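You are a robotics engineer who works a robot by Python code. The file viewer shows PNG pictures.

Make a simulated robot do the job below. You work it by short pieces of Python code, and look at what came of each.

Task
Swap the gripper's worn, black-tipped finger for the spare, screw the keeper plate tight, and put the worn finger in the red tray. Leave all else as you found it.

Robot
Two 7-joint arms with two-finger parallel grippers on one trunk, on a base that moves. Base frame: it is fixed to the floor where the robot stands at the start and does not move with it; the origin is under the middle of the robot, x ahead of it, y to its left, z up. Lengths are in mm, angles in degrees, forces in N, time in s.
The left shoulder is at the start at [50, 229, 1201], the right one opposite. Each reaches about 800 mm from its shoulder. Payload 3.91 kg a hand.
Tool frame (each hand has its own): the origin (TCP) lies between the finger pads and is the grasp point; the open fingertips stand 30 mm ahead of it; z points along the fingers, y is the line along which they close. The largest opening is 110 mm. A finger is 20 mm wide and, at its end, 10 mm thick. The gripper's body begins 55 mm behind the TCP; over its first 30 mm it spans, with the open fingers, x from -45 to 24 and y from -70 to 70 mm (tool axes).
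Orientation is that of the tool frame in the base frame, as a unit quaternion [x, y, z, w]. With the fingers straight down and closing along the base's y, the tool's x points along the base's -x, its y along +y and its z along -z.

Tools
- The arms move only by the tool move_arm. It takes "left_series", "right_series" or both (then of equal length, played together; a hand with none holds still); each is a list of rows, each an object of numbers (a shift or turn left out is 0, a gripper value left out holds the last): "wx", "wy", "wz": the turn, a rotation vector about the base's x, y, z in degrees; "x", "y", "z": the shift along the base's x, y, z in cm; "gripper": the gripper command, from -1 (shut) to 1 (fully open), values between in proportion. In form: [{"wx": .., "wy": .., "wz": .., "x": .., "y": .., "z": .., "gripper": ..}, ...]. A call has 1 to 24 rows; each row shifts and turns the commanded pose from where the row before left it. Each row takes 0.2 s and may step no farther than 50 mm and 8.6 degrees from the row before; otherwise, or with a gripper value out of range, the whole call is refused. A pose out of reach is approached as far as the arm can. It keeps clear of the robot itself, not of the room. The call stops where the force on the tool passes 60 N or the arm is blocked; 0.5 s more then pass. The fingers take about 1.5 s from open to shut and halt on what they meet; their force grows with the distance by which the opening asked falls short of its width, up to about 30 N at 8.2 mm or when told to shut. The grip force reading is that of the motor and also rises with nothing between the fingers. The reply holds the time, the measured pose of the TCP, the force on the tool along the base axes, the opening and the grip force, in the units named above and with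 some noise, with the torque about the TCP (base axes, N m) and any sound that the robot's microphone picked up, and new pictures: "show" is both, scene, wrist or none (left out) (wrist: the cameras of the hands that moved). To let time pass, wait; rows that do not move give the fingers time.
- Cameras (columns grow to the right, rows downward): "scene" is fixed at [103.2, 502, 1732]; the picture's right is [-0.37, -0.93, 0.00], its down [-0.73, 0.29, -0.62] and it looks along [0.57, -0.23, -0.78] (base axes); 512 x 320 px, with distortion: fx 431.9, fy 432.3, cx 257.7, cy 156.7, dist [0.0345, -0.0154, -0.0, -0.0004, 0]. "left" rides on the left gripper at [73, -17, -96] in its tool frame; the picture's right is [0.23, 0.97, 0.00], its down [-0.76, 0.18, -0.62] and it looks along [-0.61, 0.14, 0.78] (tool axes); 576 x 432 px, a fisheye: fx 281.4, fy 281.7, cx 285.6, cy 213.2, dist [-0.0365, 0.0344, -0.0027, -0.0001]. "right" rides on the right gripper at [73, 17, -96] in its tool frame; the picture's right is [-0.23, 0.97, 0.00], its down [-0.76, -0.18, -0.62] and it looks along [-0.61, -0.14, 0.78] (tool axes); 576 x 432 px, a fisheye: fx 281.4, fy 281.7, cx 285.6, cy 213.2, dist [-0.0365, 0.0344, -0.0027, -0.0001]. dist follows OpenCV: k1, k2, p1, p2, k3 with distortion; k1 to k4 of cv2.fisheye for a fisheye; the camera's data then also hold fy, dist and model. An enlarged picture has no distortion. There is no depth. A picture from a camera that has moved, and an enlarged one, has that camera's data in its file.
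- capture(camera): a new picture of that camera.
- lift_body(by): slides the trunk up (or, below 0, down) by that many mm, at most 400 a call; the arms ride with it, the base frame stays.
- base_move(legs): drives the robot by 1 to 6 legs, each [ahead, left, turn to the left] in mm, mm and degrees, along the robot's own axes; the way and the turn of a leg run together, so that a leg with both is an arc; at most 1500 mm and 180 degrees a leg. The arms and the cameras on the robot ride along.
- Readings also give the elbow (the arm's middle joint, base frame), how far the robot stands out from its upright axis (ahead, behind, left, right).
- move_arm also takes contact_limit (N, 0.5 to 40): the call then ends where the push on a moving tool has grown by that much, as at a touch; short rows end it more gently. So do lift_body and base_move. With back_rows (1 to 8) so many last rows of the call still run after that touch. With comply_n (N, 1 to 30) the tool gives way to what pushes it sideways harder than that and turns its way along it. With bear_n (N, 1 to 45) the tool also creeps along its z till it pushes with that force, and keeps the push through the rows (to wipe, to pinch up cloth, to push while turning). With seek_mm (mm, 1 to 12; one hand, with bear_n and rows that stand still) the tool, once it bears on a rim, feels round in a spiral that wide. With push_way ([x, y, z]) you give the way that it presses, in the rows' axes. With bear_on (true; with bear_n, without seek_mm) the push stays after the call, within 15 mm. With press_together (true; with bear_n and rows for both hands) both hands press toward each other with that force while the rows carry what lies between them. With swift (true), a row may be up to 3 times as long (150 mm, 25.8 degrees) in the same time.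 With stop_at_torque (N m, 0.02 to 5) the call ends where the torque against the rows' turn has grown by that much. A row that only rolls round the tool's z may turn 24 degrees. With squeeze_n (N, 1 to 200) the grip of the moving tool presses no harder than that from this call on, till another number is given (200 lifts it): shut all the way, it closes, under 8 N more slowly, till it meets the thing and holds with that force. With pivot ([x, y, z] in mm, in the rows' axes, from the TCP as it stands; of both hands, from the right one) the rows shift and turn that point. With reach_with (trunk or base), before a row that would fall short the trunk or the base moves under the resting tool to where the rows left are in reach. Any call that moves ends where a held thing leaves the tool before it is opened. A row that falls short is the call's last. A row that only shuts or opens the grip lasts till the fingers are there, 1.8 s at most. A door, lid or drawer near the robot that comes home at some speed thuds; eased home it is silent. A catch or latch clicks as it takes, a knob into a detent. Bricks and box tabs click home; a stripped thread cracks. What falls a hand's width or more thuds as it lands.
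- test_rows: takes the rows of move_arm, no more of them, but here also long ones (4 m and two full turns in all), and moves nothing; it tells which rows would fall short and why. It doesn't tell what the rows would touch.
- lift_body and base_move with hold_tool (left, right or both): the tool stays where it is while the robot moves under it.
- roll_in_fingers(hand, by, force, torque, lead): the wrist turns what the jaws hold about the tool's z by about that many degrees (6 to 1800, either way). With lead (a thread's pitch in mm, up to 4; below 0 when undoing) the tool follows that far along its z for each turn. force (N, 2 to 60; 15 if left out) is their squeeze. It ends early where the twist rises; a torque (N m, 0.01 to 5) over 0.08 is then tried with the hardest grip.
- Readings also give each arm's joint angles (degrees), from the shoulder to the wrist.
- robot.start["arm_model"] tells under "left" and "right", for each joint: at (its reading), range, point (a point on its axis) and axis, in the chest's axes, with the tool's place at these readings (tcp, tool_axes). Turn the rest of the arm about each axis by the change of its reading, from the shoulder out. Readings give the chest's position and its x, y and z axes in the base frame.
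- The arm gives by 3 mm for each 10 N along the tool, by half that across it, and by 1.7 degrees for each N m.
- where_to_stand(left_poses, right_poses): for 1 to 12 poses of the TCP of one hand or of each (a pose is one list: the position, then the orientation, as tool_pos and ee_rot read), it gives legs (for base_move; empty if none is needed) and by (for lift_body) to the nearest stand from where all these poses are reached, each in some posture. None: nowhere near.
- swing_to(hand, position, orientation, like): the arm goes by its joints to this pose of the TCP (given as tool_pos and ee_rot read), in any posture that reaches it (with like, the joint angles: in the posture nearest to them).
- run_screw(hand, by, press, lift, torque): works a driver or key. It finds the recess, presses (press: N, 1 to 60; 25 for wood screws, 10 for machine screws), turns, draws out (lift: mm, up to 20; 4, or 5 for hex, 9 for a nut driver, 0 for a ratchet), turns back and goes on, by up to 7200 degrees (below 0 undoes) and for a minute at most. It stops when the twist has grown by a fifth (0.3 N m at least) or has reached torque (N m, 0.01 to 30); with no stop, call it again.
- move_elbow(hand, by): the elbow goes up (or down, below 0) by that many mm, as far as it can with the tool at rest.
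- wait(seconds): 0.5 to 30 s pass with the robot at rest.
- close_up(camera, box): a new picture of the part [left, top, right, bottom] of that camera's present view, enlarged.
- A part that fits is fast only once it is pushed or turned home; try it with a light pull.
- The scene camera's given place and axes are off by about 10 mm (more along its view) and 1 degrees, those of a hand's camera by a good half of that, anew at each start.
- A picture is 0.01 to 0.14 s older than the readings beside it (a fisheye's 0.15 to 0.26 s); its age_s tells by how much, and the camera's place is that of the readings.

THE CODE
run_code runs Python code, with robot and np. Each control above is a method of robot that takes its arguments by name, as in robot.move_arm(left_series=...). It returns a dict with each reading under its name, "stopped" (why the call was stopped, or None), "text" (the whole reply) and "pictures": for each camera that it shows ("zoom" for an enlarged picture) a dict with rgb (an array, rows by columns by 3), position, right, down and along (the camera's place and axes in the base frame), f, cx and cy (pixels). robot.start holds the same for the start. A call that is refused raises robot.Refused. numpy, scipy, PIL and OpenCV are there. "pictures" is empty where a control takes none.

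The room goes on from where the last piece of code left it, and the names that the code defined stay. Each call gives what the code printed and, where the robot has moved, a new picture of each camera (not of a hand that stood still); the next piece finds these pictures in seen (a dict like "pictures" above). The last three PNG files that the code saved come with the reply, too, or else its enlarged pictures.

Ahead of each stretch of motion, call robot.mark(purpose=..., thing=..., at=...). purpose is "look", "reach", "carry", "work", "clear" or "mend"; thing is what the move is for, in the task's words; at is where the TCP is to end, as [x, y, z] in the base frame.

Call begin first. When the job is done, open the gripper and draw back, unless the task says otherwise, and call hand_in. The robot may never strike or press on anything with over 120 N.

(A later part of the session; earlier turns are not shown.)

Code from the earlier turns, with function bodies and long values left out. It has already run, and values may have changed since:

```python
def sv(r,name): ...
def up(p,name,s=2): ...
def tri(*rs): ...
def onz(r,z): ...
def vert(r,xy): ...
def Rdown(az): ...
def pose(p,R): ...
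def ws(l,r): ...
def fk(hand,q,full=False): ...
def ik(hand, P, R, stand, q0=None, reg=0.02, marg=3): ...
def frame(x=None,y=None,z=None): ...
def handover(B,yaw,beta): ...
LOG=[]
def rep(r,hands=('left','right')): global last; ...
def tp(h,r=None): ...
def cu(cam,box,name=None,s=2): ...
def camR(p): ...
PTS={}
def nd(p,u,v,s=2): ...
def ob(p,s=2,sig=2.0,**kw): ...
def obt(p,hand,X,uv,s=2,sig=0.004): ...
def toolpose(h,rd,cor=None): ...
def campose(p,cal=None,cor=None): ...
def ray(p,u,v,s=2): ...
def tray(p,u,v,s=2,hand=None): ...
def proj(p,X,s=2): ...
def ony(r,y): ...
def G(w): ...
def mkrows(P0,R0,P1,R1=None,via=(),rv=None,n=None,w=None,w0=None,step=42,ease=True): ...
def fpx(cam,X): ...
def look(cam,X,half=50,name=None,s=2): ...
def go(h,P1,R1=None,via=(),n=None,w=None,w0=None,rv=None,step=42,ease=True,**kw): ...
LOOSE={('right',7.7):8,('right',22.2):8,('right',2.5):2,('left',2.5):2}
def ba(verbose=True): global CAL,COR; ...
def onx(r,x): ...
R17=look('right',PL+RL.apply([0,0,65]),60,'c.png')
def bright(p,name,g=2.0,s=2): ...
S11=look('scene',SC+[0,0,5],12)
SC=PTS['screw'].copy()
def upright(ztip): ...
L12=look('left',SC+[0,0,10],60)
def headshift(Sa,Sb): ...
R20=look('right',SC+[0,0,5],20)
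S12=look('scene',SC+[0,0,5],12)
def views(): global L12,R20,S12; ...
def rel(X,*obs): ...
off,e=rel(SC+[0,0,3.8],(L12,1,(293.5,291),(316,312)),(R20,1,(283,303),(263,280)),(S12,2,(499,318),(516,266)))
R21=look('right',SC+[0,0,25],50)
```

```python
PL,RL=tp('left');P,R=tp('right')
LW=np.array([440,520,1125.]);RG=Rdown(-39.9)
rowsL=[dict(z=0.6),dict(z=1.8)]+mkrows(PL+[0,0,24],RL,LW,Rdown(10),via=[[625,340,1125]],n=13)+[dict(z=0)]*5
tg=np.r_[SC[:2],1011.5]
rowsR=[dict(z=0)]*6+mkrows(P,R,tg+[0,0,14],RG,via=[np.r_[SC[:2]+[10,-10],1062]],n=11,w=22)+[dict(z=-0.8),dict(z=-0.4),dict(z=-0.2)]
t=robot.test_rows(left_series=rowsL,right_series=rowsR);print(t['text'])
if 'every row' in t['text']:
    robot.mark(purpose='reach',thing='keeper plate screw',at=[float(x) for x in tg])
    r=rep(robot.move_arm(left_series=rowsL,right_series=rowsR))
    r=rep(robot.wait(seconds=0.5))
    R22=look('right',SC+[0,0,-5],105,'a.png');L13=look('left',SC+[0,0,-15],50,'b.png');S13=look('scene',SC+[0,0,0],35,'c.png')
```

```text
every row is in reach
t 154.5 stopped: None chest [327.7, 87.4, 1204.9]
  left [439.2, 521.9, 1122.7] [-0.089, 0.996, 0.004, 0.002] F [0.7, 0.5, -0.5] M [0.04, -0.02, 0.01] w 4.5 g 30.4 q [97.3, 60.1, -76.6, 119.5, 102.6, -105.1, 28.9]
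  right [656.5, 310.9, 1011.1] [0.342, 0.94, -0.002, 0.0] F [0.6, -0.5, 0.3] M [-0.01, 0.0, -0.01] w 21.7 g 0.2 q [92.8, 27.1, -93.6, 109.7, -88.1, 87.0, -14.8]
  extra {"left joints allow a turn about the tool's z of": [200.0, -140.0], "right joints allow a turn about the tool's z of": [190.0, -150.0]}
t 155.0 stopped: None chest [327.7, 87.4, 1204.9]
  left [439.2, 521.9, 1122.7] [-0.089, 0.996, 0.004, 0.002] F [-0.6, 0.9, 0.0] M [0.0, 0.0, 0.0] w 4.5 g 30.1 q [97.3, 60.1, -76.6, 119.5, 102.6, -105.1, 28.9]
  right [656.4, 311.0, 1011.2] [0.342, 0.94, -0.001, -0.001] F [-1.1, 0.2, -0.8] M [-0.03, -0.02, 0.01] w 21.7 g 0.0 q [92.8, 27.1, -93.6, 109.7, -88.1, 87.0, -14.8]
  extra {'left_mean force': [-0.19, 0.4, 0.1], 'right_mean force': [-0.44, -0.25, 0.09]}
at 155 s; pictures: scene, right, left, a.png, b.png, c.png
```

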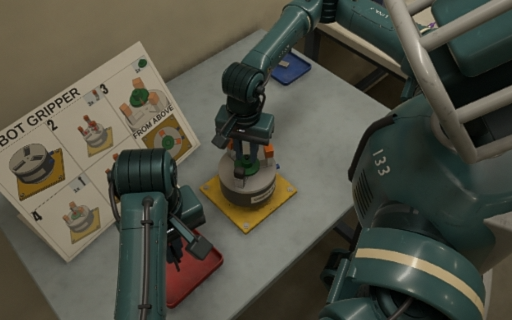

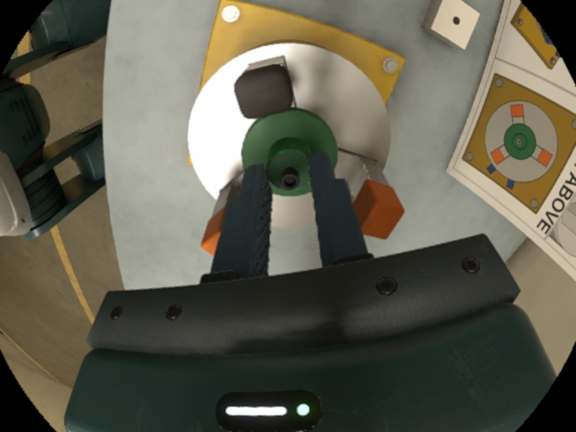

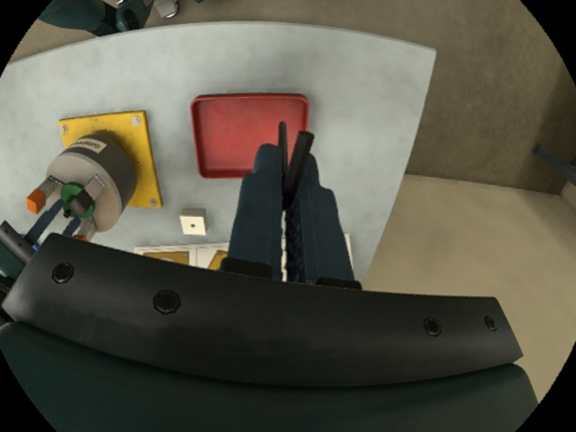

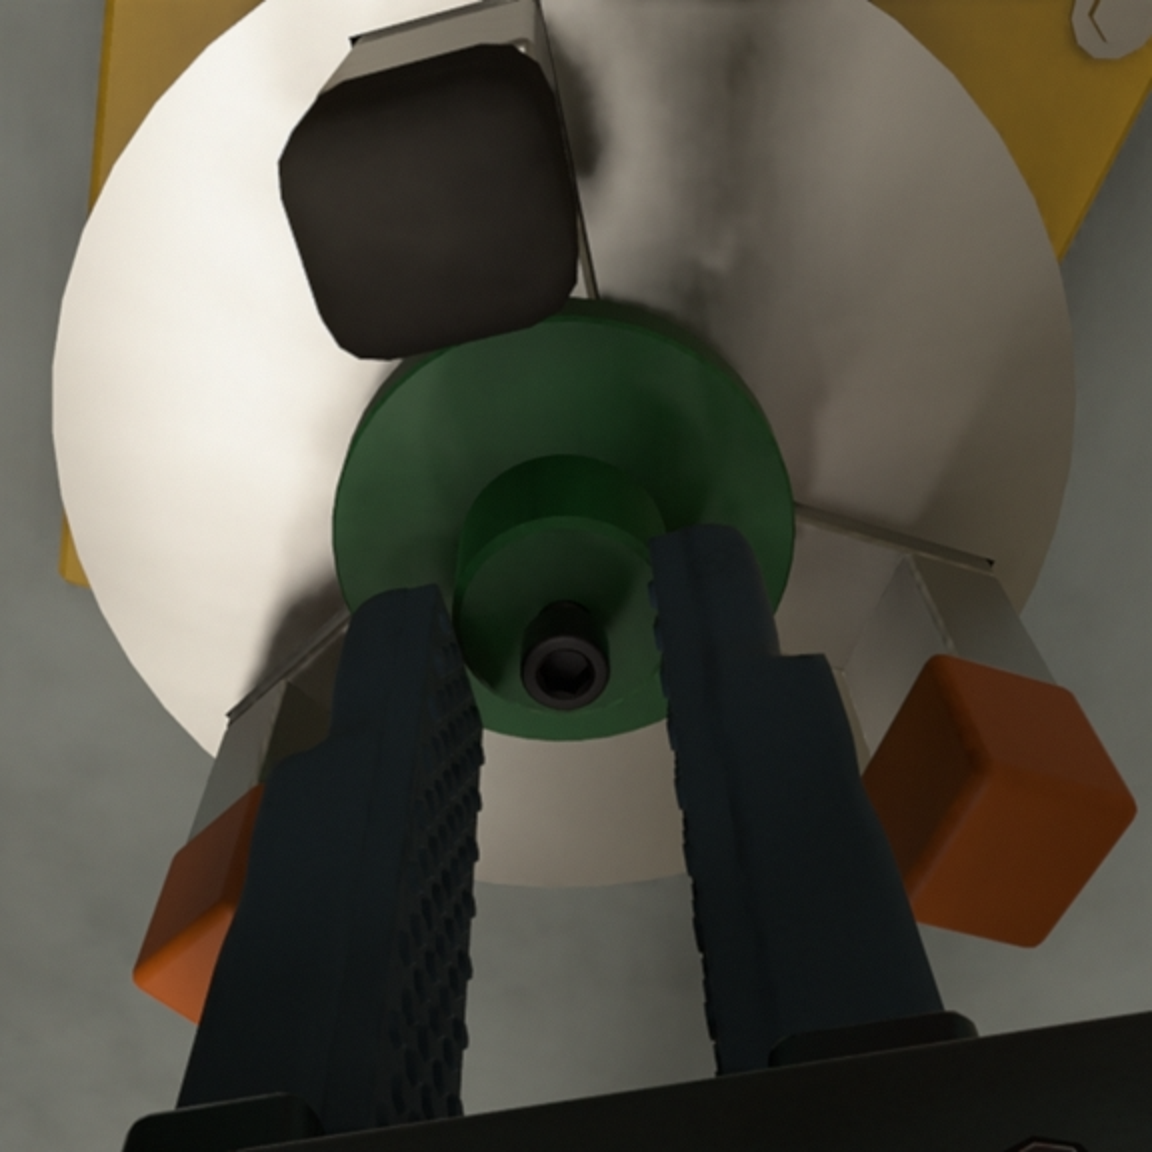

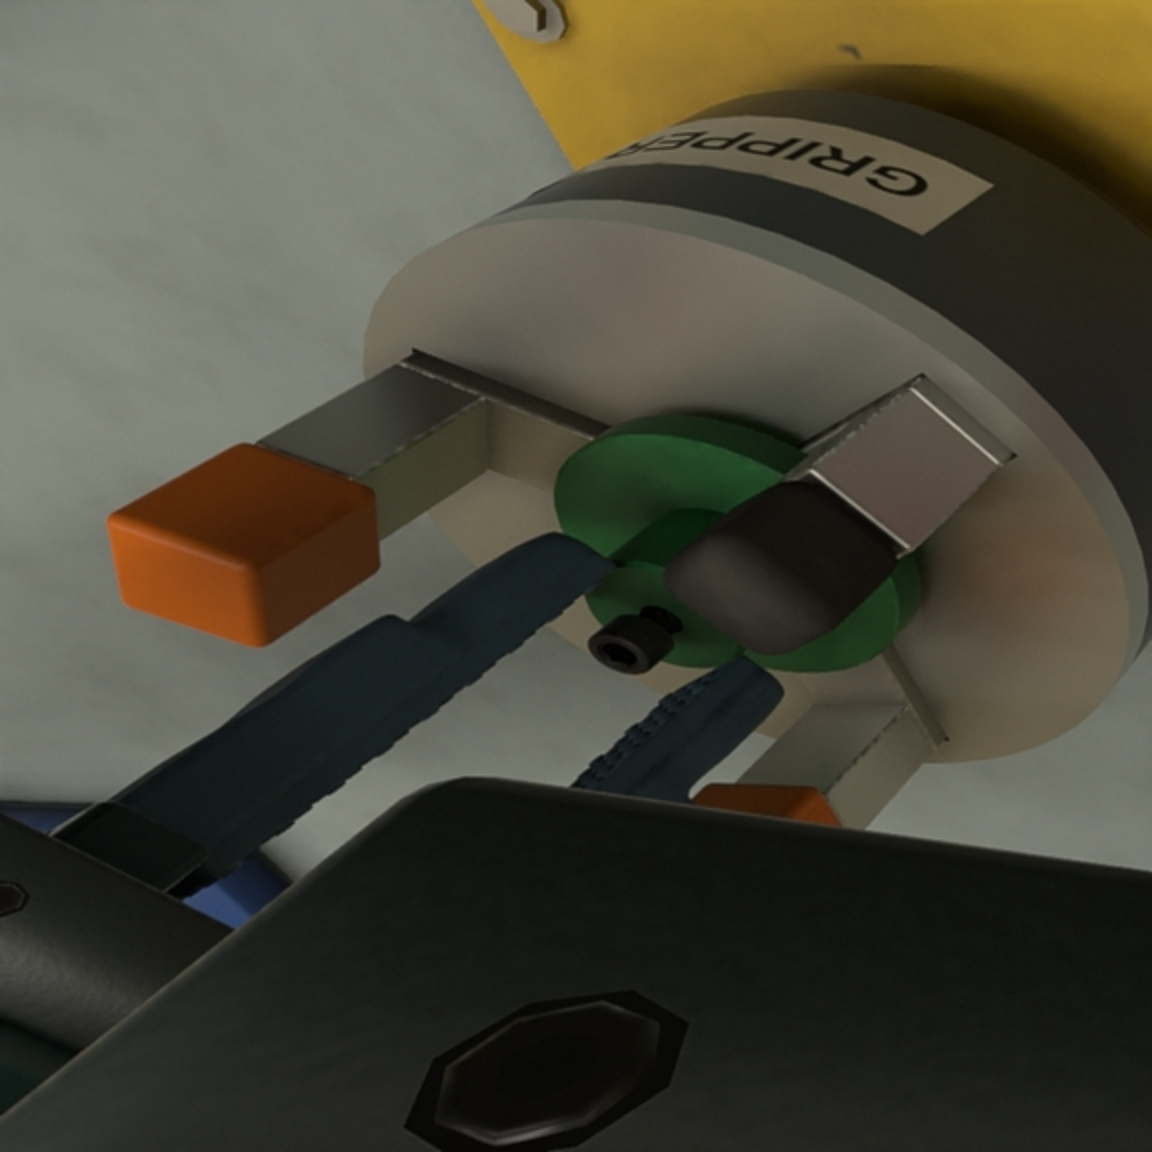

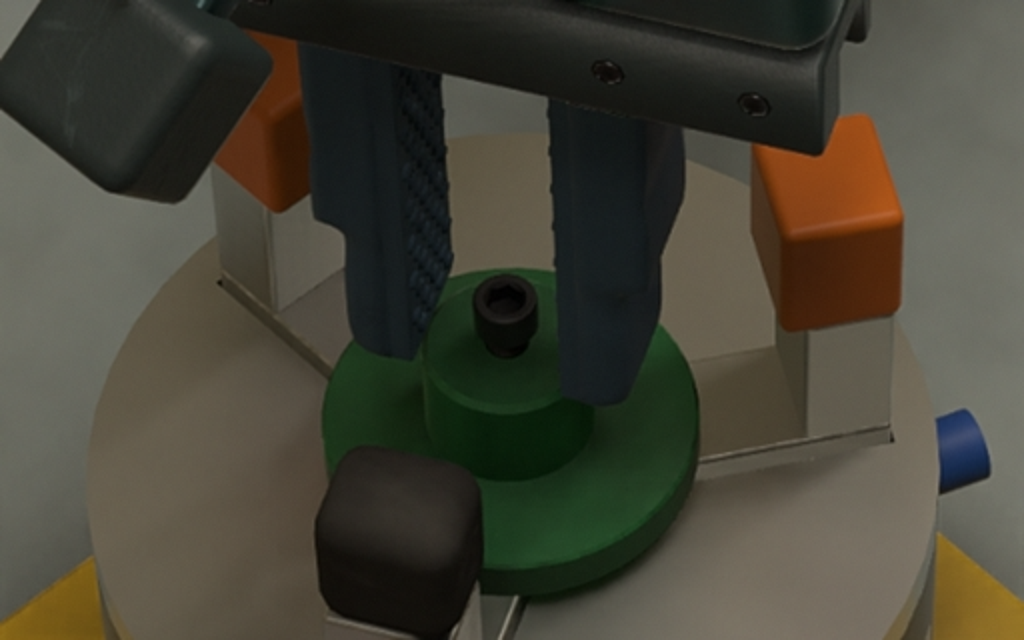

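```python
ob(R22,s2=(565,672),pW1=(349,37),pA=(994,560),pB=(226,715))
ob(L13,sig=3,s2=(620,654),pW1=(922,373),pW2=(1017,457),pB=(413,348),pA=(949,740))
ob(S13,s2=(505,299),pA=(217,283),pB=(894,441))
ba(['s2','screw','pW1','pW2','hole'])
P,R=toolpose('right',last);o=R.inv().apply(PTS['s2']-P);print('head in tool',o.round(2))
SC=PTS['screw'].copy()
if np.hypot(*o[:2])<0.9:
    robot.mark(purpose='work',thing='keeper plate screw',at=[float(P[0]),float(P[1]),float(P[2]+2)])
    r=rep(robot.roll_in_fingers(hand='right',by=-1440,force=12,lead=-1.0),['right'])
    R23=look('right',SC+[0,0,0],60,'a.png',1);L14=look('left',SC+[0,0,0],30,'b.png',1);S14=look('scene',SC+[0,0,0],25,'c.png')
```

```text
scene [ 2.9 10.1 -4.2 -0.8  4.5 21.8] +- [2.1 1.9 2.5 2.3 1.9 1.9]
left [-10.3   1.7   9.8  -1.7  13.5  -2. ] +- [0.4 0.5 0.6 2.2 1.8 1.8]
right [-0.2 -2.4 -1.2  5.2  1.1 -1. ] +- [0.5 0.4 0.6 2.  1.6 1.7]
rms 0.55 []
hole [712.4 479.9 872.6] [0.6 0.6 0.9]
pW1 [605.8 340.3 948.5] [0.4 0.4 0.5]
pW2 [618.8 355.9 948.5] [0.5 0.5 0.6]
s2 [656.5 311.2 988.9] [0.6 0.6 1. ]
screw [656.7 311.  983.3] [0.4 0.3 0.5]
('left', 155.0) [-0.  -0.6  0.3 -1.1 -0.5 -0.8]
('right', 155.0) [-0.   0.2  0.3  0.1 -0.1 -0.4]
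head in tool [-0.13  0.09 22.66]
t 161.5 stopped: it has come off its thread and is still held chest [327.7, 87.4, 1204.9]
  right [658.0, 311.7, 1016.4] [0.708, -0.706, -0.001, 0.001] F [0.5, 0.0, -0.3] M [-0.01, 0.02, 0.01] w 8.7 g 13.0 q [91.2, 27.4, -90.8, 109.9, -89.1, 89.3, -145.0]
  extra {'fingers rolled': -130.0, 'strokes': 2}
at 161 s; pictures: scene, right, a.png, b.png, c.png
```

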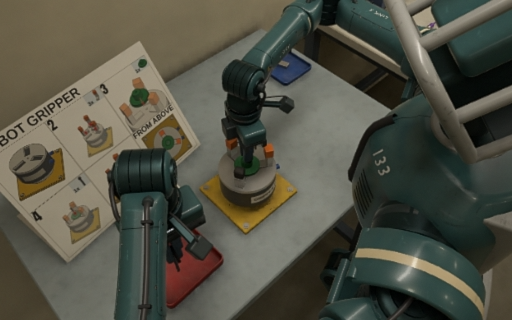

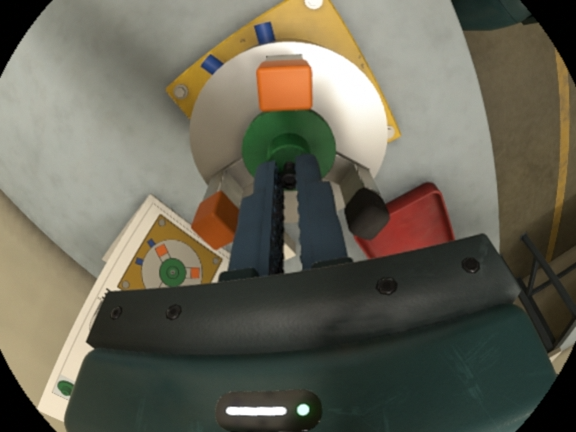

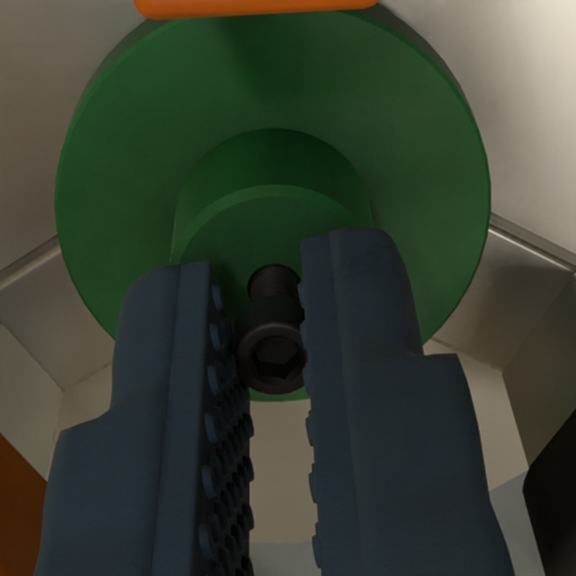

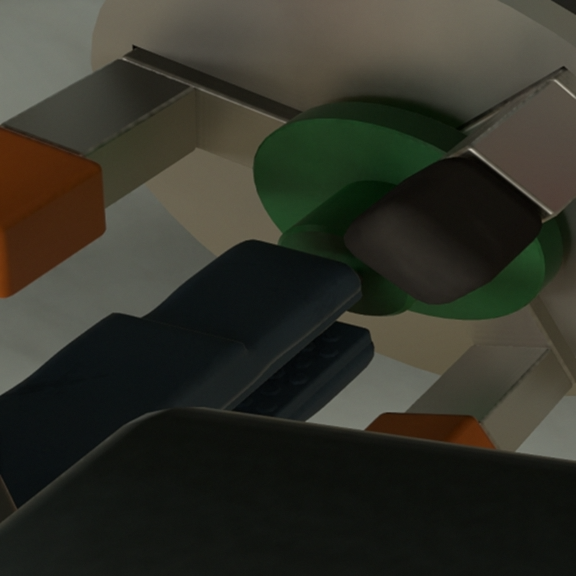

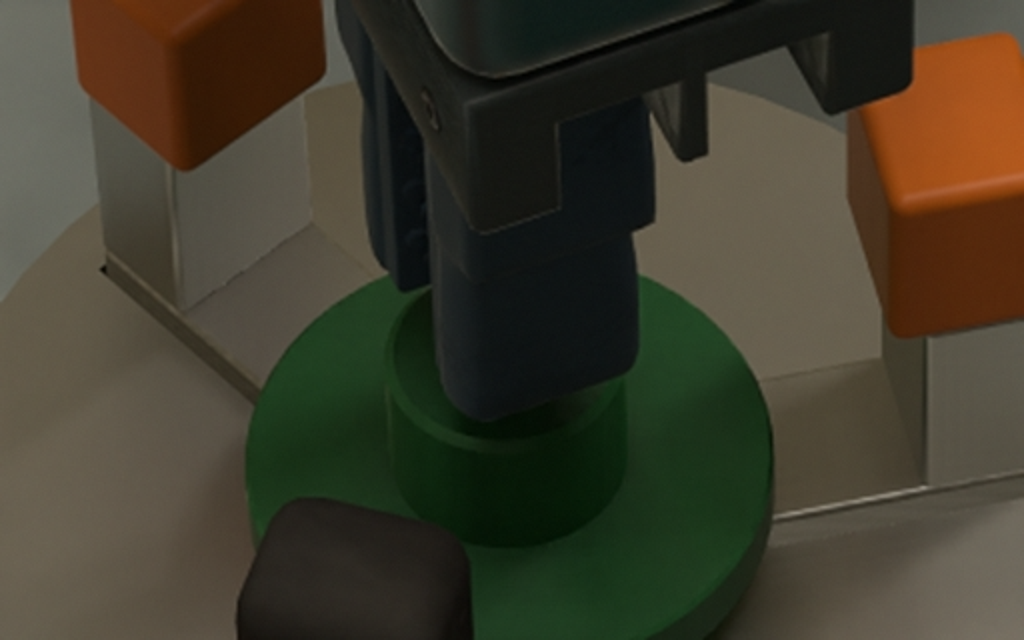

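```python
robot.mark(purpose='reach',thing='keeper plate',at=[float(SC[0]),float(SC[1]),991.5])
r=rep(robot.move_arm(right_series=[dict(z=-0.2,wz=7),dict(z=-0.15,wz=7)]),['right'])
r=rep(robot.move_arm(right_series=[dict(gripper=G(36))]),['right'])
P,R=tp('right')
r=go('right',[SC[0]+.3,SC[1],991.5],Rdown(80),n=5)
r=rep(robot.wait(seconds=0.5),['right'])
R23=look('right',SC+[0,0,-10],100,'a.png',2);L14=look('left',SC+[0,0,0],30,'b.png',1);S14=look('scene',SC+[0,0,-15],30,'c.png')
```

```text
t 162.2 stopped: None chest [327.7, 87.4, 1204.9]
  right [657.2, 311.5, 1013.3] [0.79, -0.613, -0.001, 0.0] F [0.7, -0.8, -0.5] M [-0.05, 0.0, 0.03] w 8.7 g 12.3 q [90.7, 27.4, -90.8, 109.9, -89.5, 89.2, -159.1]
  extra {"right joints allow a turn about the tool's z of": [330.0, -10.0]}
t 162.9 stopped: None chest [327.7, 87.4, 1204.9]
  right [657.3, 311.6, 1013.3] [0.79, -0.613, -0.001, 0.0] F [0.6, 0.8, -0.6] M [-0.01, 0.01, 0.0] w 35.9 g 0.2 q [90.7, 27.4, -90.8, 109.9, -89.5, 89.2, -159.2]
  extra {'left_mean force': [0.1, -0.16, -0.36], 'right_mean force': [0.03, 0.03, -0.01], "right joints allow a turn about the tool's z of": [330.0, -10.0]}
t 164.3 stopped: None chest [327.7, 87.4, 1204.9]
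  right [656.7, 310.0, 989.3] [-0.64, 0.769, 0.001, -0.001] F [0.0, -0.5, 0.1] M [0.0, 0.03, -0.01] w 35.9 g 0.0 q [88.1, 27.4, -92.3, 109.9, -92.6, 87.5, -134.3]
  extra {"right joints allow a turn about the tool's z of": [310.0, -30.0]}
t 164.8 stopped: None chest [327.7, 87.4, 1204.9]
  right [656.7, 310.1, 989.4] [-0.641, 0.767, 0.0, 0.0] F [-0.7, -0.2, -0.2] M [-0.04, 0.02, 0.0] w 35.9 g 0.2 q [88.2, 27.4, -92.3, 109.9, -92.6, 87.5, -134.5]
  extra {'left_mean force': [0.09, 0.11, -0.45], 'right_mean force': [-0.15, 0.32, 0.07]}
at 165 s; pictures: scene, right, a.png, b.png, c.png
```

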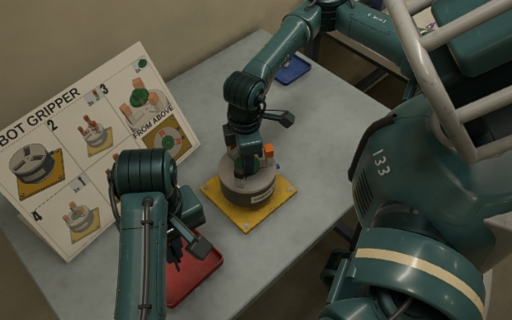

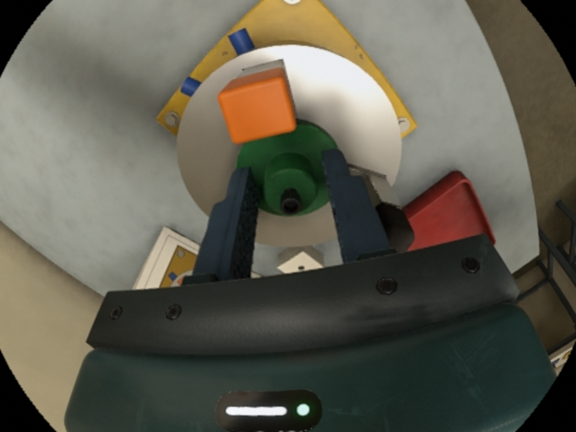

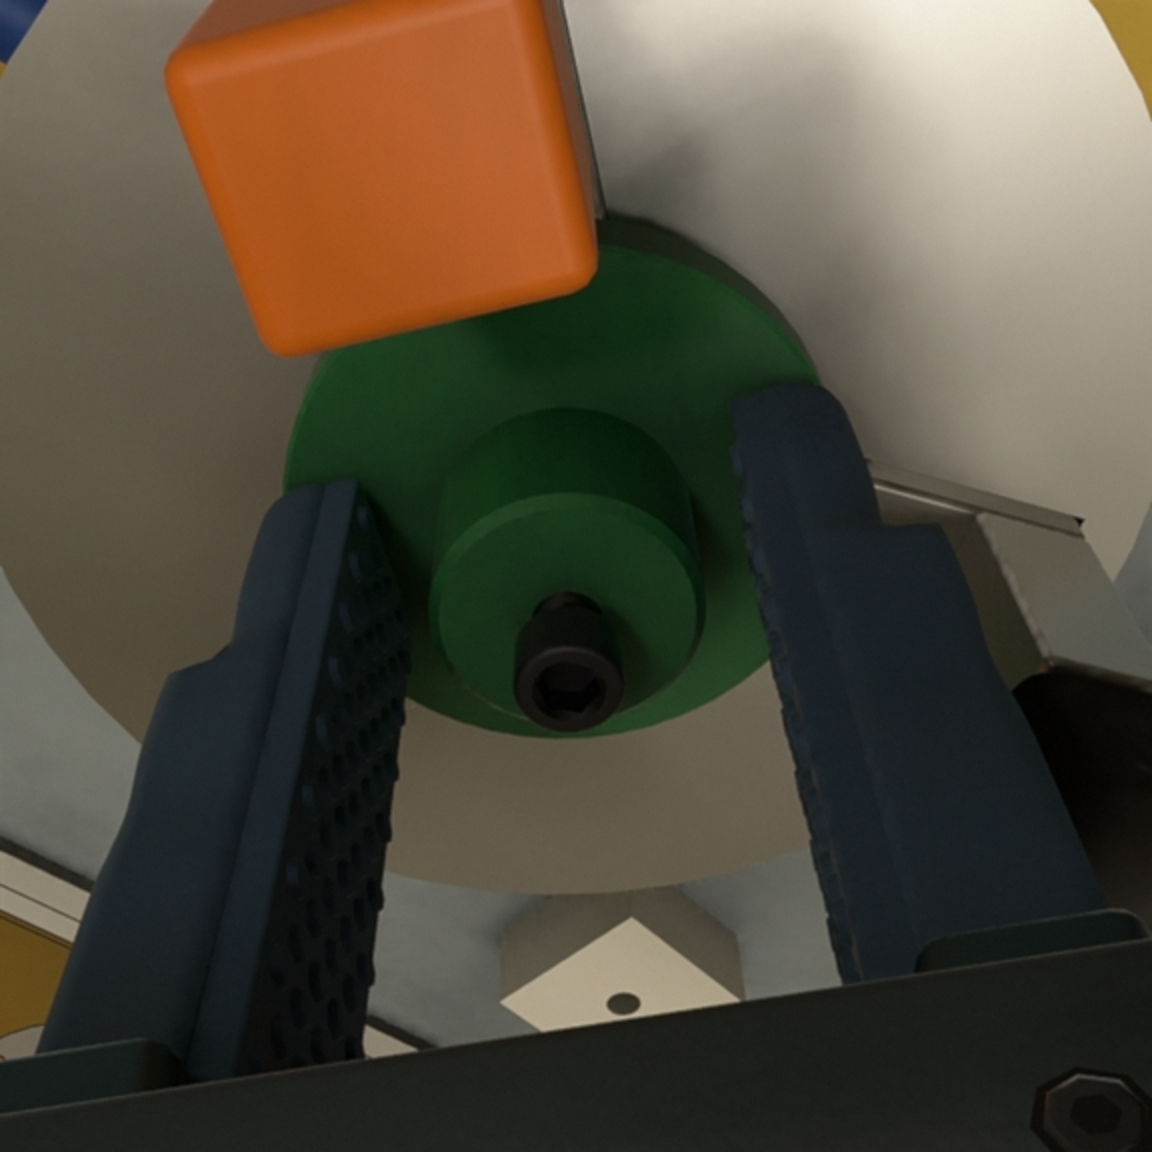

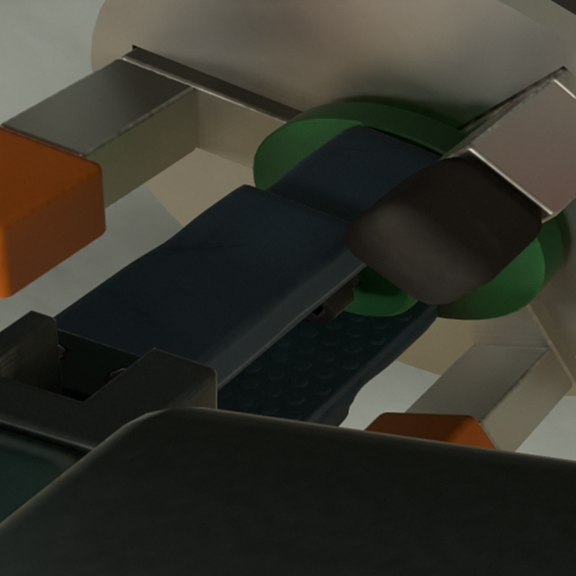

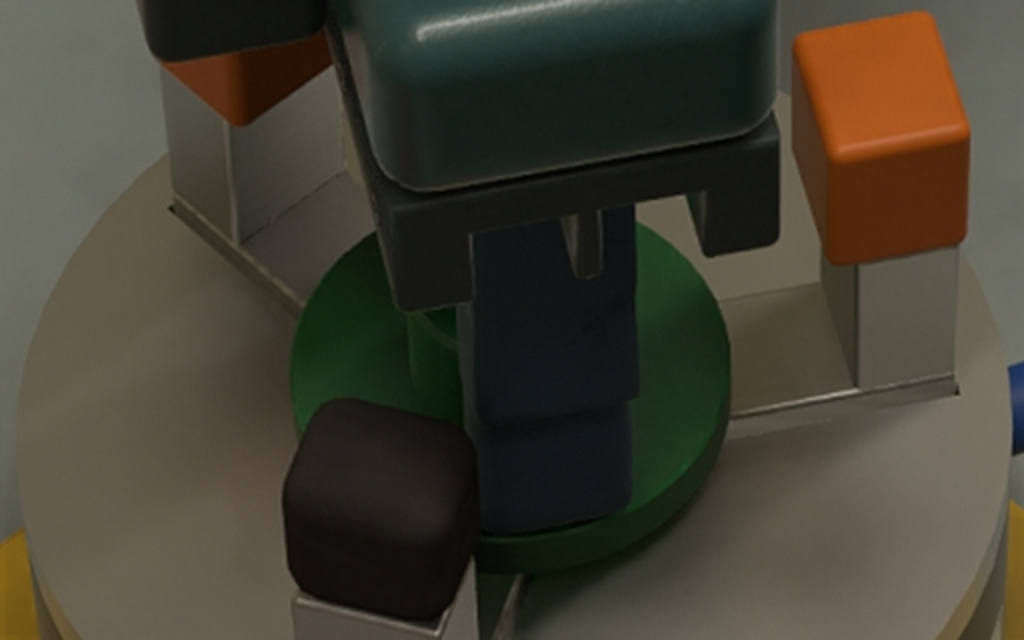

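```python
ob(R23,pW1=(1085,517),hole=(623,1003),kFR=(631,917),kBR=(501,1002))
r=rep(robot.move_arm(right_series=[dict(gripper=-1)],squeeze_n=200),['right'])
PLATE_PICK=LOG[-1]
RP0=cu('right',[180,50,400,270]);SP0=cu('scene',[217,143,281,183]);LP0=cu('left',[35,160,115,240])
robot.mark(purpose='carry',thing='keeper plate',at=[712.4,479.9,914])
r=rep(robot.move_arm(right_series=[dict(z=0.4)]*3,contact_limit=8),['right'])
if r['stopped'] is None:
    H=PTS['hole'];P,R=tp('right')
    rows=[dict(z=2),dict(z=3)]+mkrows(P+[0,0,50],R,[H[0],H[1],932],Rdown(0),via=[[662,328,1064],[690,420,1045],[710,474,975]],n=11)
    t=robot.test_rows(right_series=rows);print(t['text'])
R24=look('right',SC+[0,0,2],60,'a.png',1);L14=look('left',SC+[0,0,0],40,'b.png',1)
```

```text
t 165.6 stopped: None chest [327.7, 87.4, 1204.9]
  right [656.7, 310.1, 989.4] [-0.641, 0.767, 0.0, 0.0] F [0.0, 0.5, 0.3] M [-0.01, -0.01, -0.03] w 25.2 g 29.8 q [88.2, 27.4, -92.3, 109.8, -92.6, 87.5, -134.5]
  extra {'left_mean force': [-0.01, 0.44, -0.37], 'right_mean force': [0.12, 0.12, 0.19], "right joints allow a turn about the tool's z of": [310.0, -30.0]}
t 166.7 stopped: None chest [327.7, 87.4, 1204.9]
  right [655.9, 308.6, 1002.9] [-0.641, 0.767, 0.0, 0.0] F [-0.3, 0.0, -0.5] M [-0.03, -0.03, 0.01] w 25.2 g 30.2 q [89.3, 27.5, -91.3, 110.2, -91.1, 88.7, -134.3]
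  extra {"right joints allow a turn about the tool's z of": [300.0, -30.0]}
every row is in reach
at 167 s; pictures: scene, right, a.png, b.png
```

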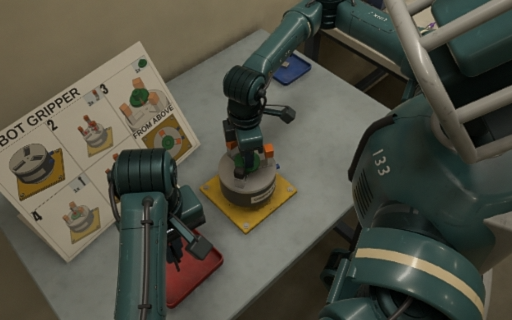

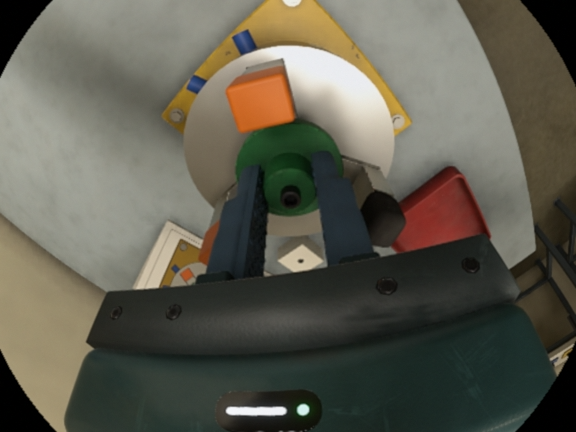

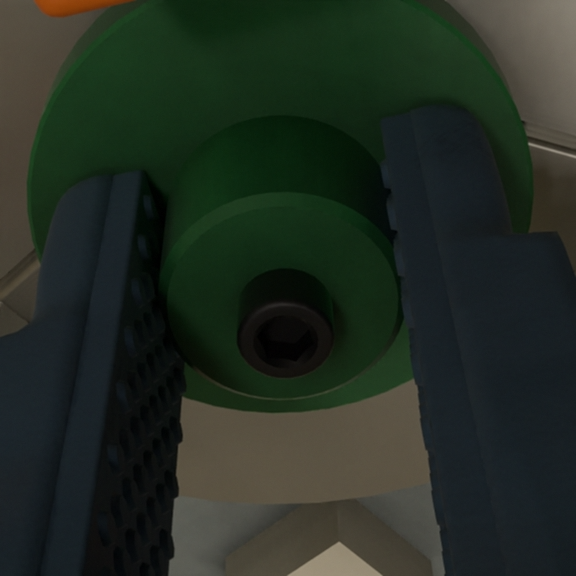

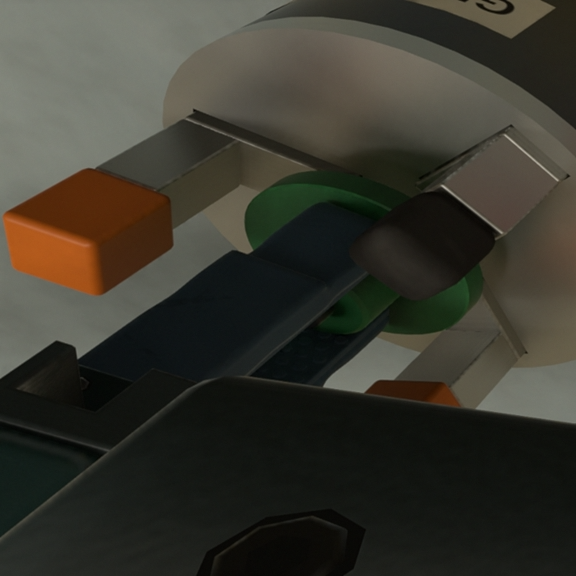

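```python
print('head in tool',onz(tray(R24,286,339,1),6.0))
r=rep(robot.move_arm(right_series=rows),['right'])
r=rep(robot.wait(seconds=0.5))
R25=look('right',H+[0,0,15],100,'a.png',1);L15=look('left',H+[0,0,15],35,'b.png',2);S15=cu('scene',[207,133,292,186],'c.png')
```

```text
head in tool [0.3 0.3 6. ]
t 169.9 stopped: None chest [327.7, 87.5, 1205.0]
  right [714.2, 480.7, 932.1] [0.002, 1.0, 0.001, -0.001] F [-0.1, 0.7, -1.3] M [-0.01, -0.01, 0.04] w 25.2 g 30.5 q [83.4, -1.8, -95.6, 51.3, -91.8, 81.6, -83.6]
  extra {"right joints allow a turn about the tool's z of": [250.0, -80.0]}
t 170.4 stopped: None chest [327.7, 87.5, 1204.9]
  left [439.2, 522.0, 1122.6] [-0.089, 0.996, 0.004, 0.002] F [-0.3, 0.4, -0.3] M [0.01, 0.01, -0.01] w 4.5 g 30.2 q [97.3, 60.1, -76.6, 119.5, 102.6, -105.1, 28.9]
  right [713.9, 480.6, 932.3] [0.001, 1.0, 0.001, -0.002] F [-0.4, 0.5, -0.6] M [0.04, 0.01, -0.02] w 25.2 g 29.7 q [83.4, -1.8, -95.6, 51.3, -91.7, 81.6, -83.7]
  extra {'left_mean force': [0.12, -0.13, -0.78], 'right_mean force': [-0.19, -0.02, -1.28]}
at 170 s; pictures: scene, right, a.png, b.png, c.png
```

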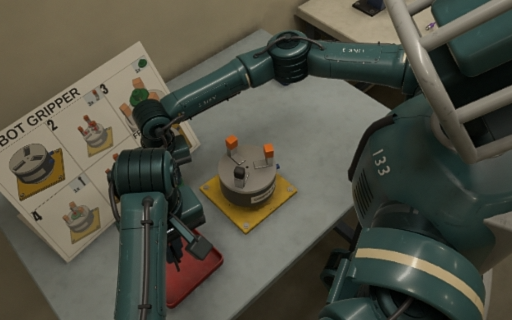

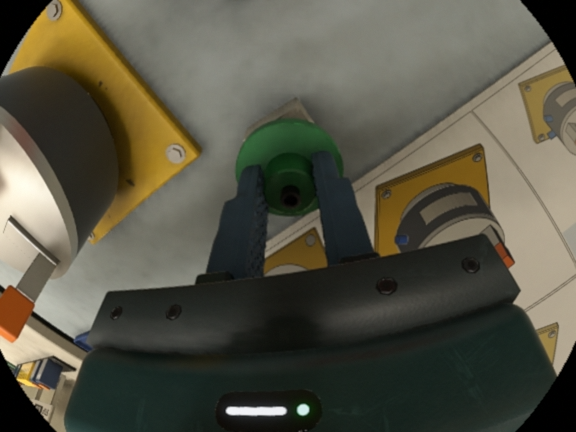

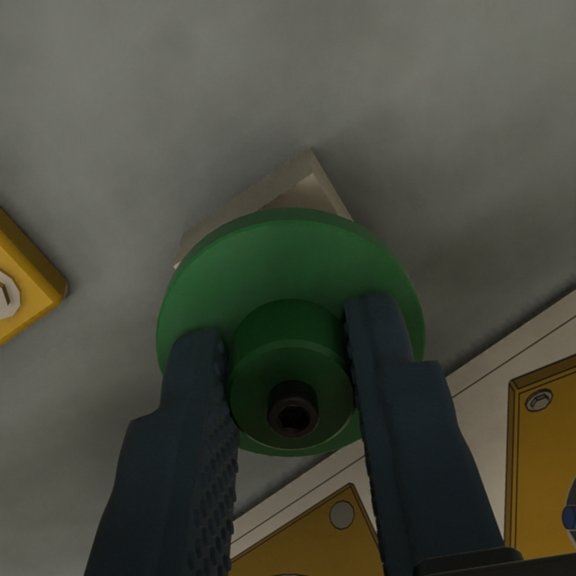

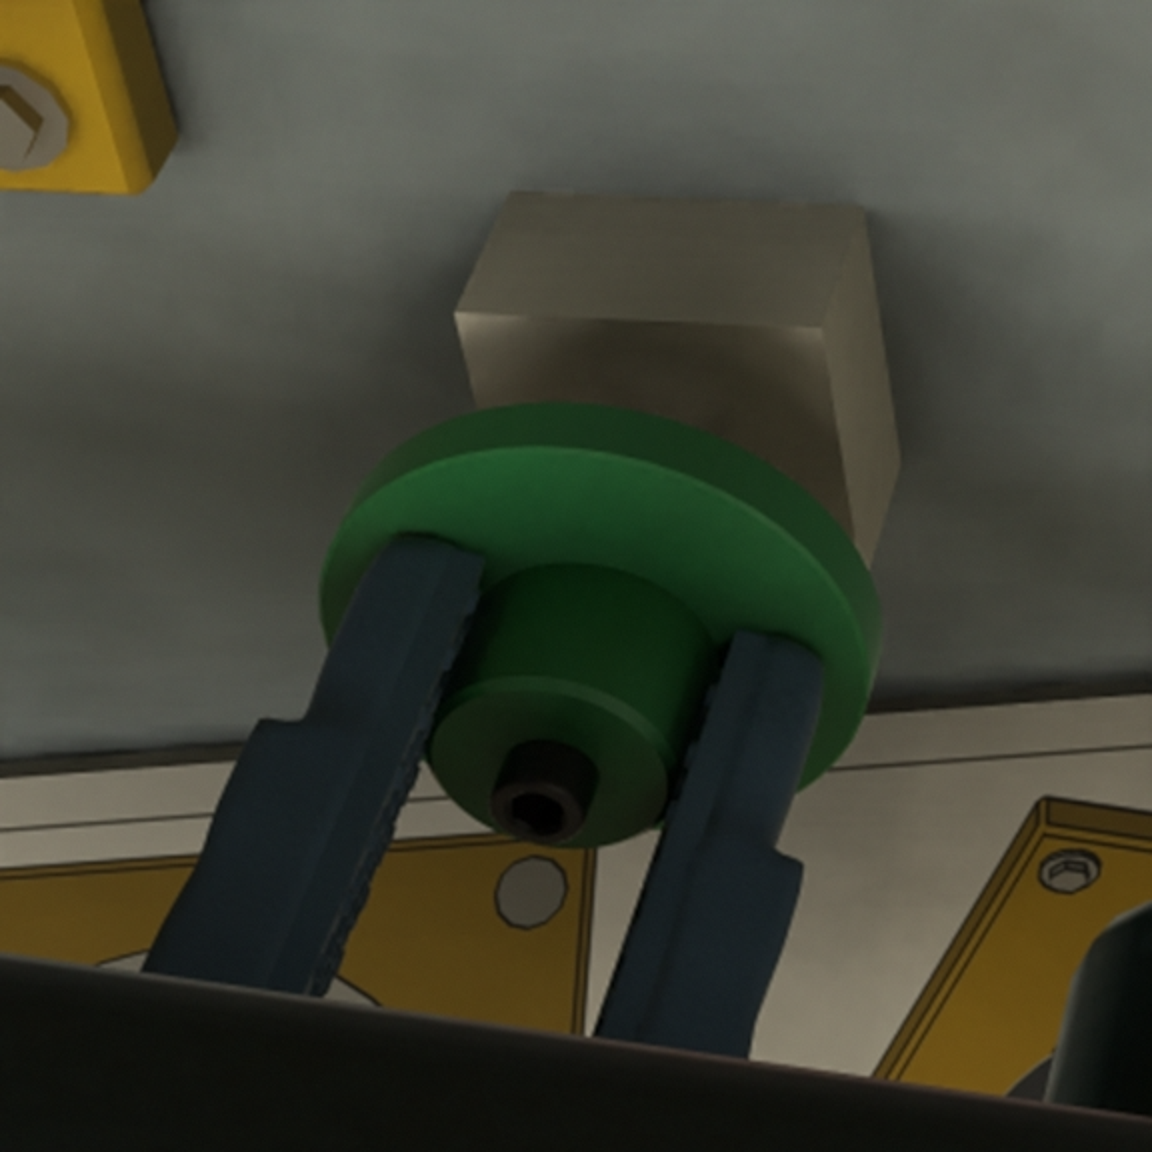

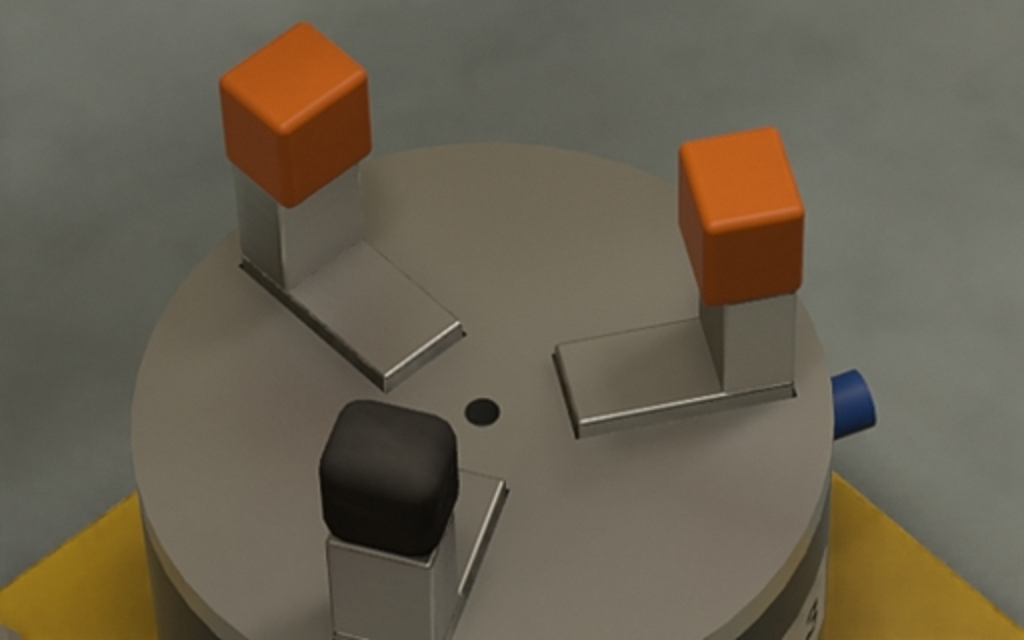

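```python
L16=look('left',SC+[0,0,-25],42,'c.png')
ob(L15,sig=3,R_head=(537,808),kFR=(455,313),kFL=(822,327))
ob(R25,1,1.2,R_head=(293,418),kFL=(313,174));ob(R24,1,1.5,R_head=(286,339))
LOOSE[('right',166.7)]=5
ba(['R_head','hole','screw'])
P,R=toolpose('right',last);H=PTS['hole'];tipw=P+R.apply(PTS['R_head']+[0,0,39]);d=H-tipw;print(d.round(2))
r=rep(robot.move_arm(right_series=[dict(x=float(d[0]/20),y=float(d[1]/20),z=-0.45)]*2+[dict(z=-0.25)]*3+[dict(z=-0.12)]*8,contact_limit=4),['right'])
R26=look('right',H+[0,0,25],70,'a.png',1);L17=look('left',H+[0,0,15],35,'b.png',1)
```

```text
scene [ 2.3 10.  -3.3 -0.9  4.3 21.4] +- [2.  1.9 2.2 2.2 1.8 1.6]
left [-10.3   1.7   9.8  -1.9  12.8  -2.2] +- [0.4 0.5 0.5 1.9 1.7 1.8]
right [-0.2 -2.3 -1.4  4.6  0.5 -0.7] +- [0.4 0.4 0.5 1.7 1.5 1.6]
rms 0.56 []
R_head [-1.  -0.   7.5] [1.4 0.3 1.9]
hole [712.6 480.  872.1] [0.5 0.5 0.7]
screw [656.8 310.9 983.1] [0.3 0.3 0.5]
('left', 170.4) [ 0.2 -0.1  0.2 -0.4 -0.7 -0.2]
('right', 170.4) [-0.5 -0.1 -0.1 -0.   0.2  0. ]
[ -1.62  -0.55 -13.65]
t 173.2 stopped: stopped in row 12 (right hand): the force on the tool changed by as much as was asked; the commanded pose now lies on the row's line, as far along as the tool got chest [327.6, 87.4, 1204.9]
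  right [712.2, 480.3, 910.8] [0.001, 1.0, 0.001, -0.001] F [0.1, -0.3, 0.2] M [0.04, 0.02, -0.01] w 25.2 g 29.5 q [81.3, -2.7, -96.5, 49.5, -92.7, 79.6, -84.4]
  extra {"right joints allow a turn about the tool's z of": [250.0, -80.0], 'stopped in row 12 (right hand)': "the force on the tool changed by as much as was asked; the commanded pose now lies on the row's line, as far along as the tool got"}
at 173 s; pictures: scene, right, c.png, a.png, b.png
```

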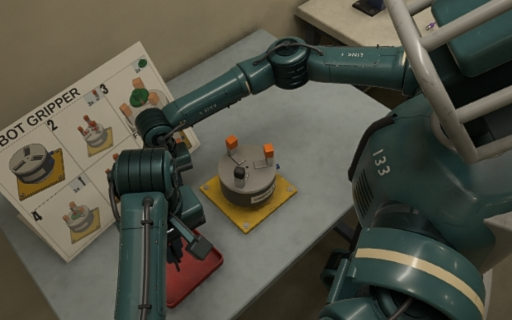

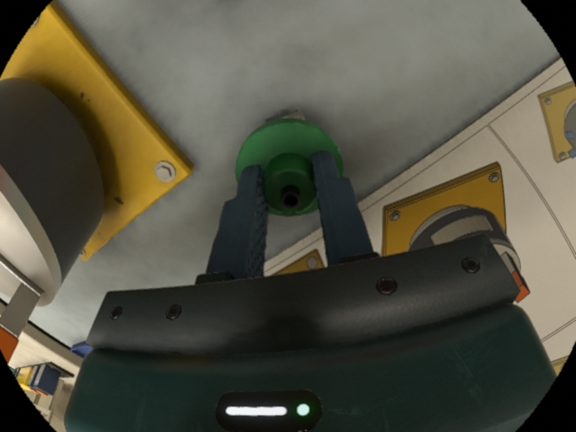

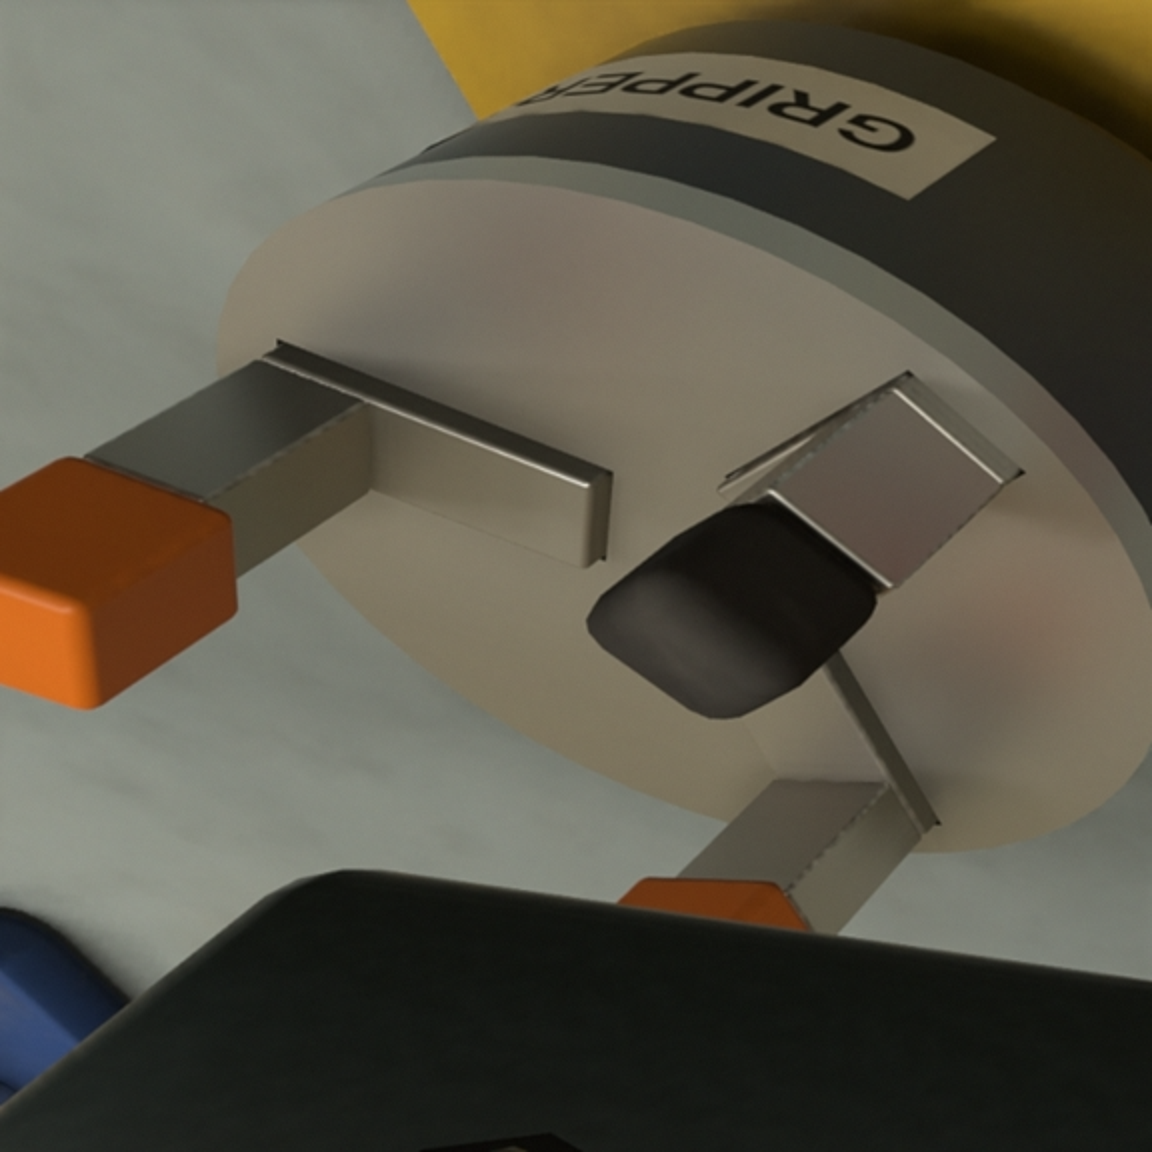

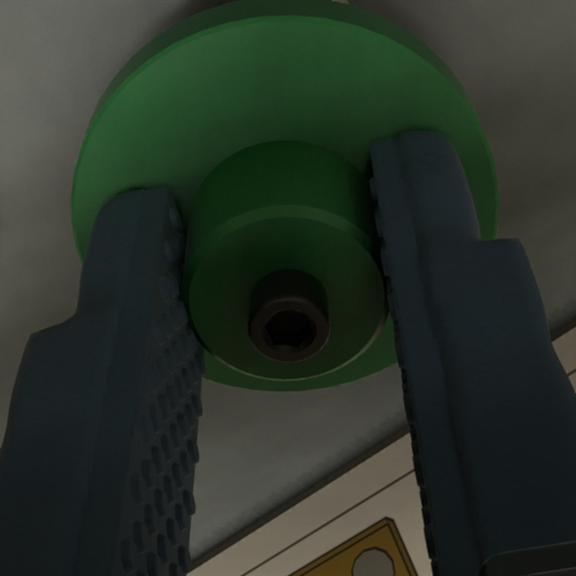

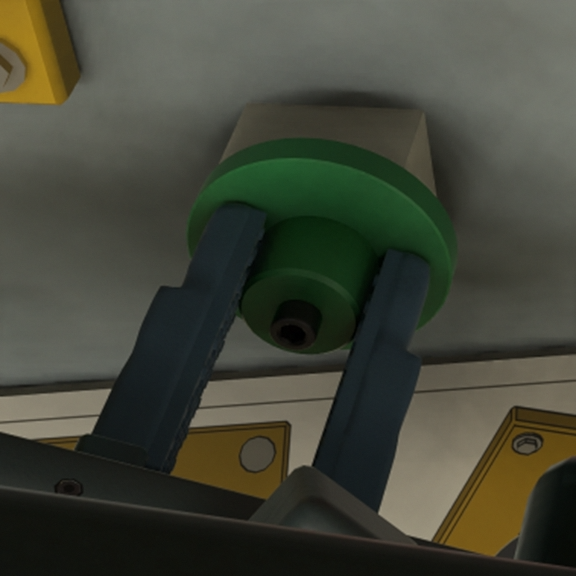

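```python
PLATE_PARK=LOG[-1]
ob(L16,sig=3,pW1=(908,371),pW2=(1025,473),pB=(277,340),pA=(941,824),pW3=(726,477),pB3=(613,472),pB4=(605,560))
ob(S15,pW3=(509,490),pB3=(576,438),pB4=(552,355))
rad=np.array([np.cos(np.radians(140.1)),np.sin(np.radians(140.1)),0])
WP=np.r_[SC[:2],999]+rad*49
robot.mark(purpose='clear',thing='keeper plate',at=[712,480,950])
r=rep(robot.move_arm(right_series=[dict(gripper=G(38))]),['right'])
P,R=tp('right')
rows=[dict(z=1.5),dict(z=2.5)]+mkrows(P+[0,0,40],R,WP+[0,0,36],RG,via=[[690,445,1025],[635,365,1058],np.r_[WP[:2]+[1,2],1048]],n=9)+[dict(z=-1.6),dict(z=-1.3),dict(z=-0.7)]
t=robot.test_rows(right_series=rows);print(t['text'])
if 'every row' in t['text']:
    robot.mark(purpose='reach',thing='worn finger',at=[float(x) for x in WP])
    r=rep(robot.move_arm(right_series=rows),['right'])
    r=rep(robot.wait(seconds=0.5),['right'])
    R27=cu('right',[180,50,400,270],'a.png');L18=look('left',WP+[0,0,-30],36,'b.png',2);S16=look('scene',WP+[0,0,-35],35,'c.png')
```

```text
t 173.8 stopped: None chest [327.7, 87.4, 1204.9]
  right [712.9, 480.9, 910.9] [0.001, 1.0, 0.001, -0.001] F [0.2, 0.6, -0.7] M [0.02, 0.01, -0.03] w 38.1 g 0.0 q [81.3, -2.6, -96.5, 49.5, -92.7, 79.6, -84.4]
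  extra {'left_mean force': [0.3, 0.11, -0.23], 'right_mean force': [0.02, -0.36, 0.22], "right joints allow a turn about the tool's z of": [250.0, -80.0]}
every row is in reach
t 177.0 stopped: None chest [327.7, 87.4, 1205.0]
  right [618.1, 340.6, 999.2] [0.339, 0.941, 0.0, 0.001] F [-0.1, 0.5, 0.7] M [0.02, -0.02, -0.02] w 38.1 g 0.0 q [90.7, 18.3, -93.6, 105.6, -90.3, 86.7, -10.3]
  extra {"right joints allow a turn about the tool's z of": [180.0, -160.0]}
t 177.5 stopped: None chest [327.7, 87.4, 1204.9]
  right [618.0, 340.5, 999.3] [0.339, 0.941, 0.0, 0.001] F [-0.1, -0.7, 0.4] M [-0.04, -0.04, 0.01] w 38.1 g 0.1 q [90.7, 18.3, -93.6, 105.6, -90.3, 86.7, -10.4]
  extra {'left_mean force': [0.22, 0.09, -0.18], 'right_mean force': [0.16, -0.31, 0.12]}
at 178 s; pictures: scene, right, a.png, b.png, c.png
```

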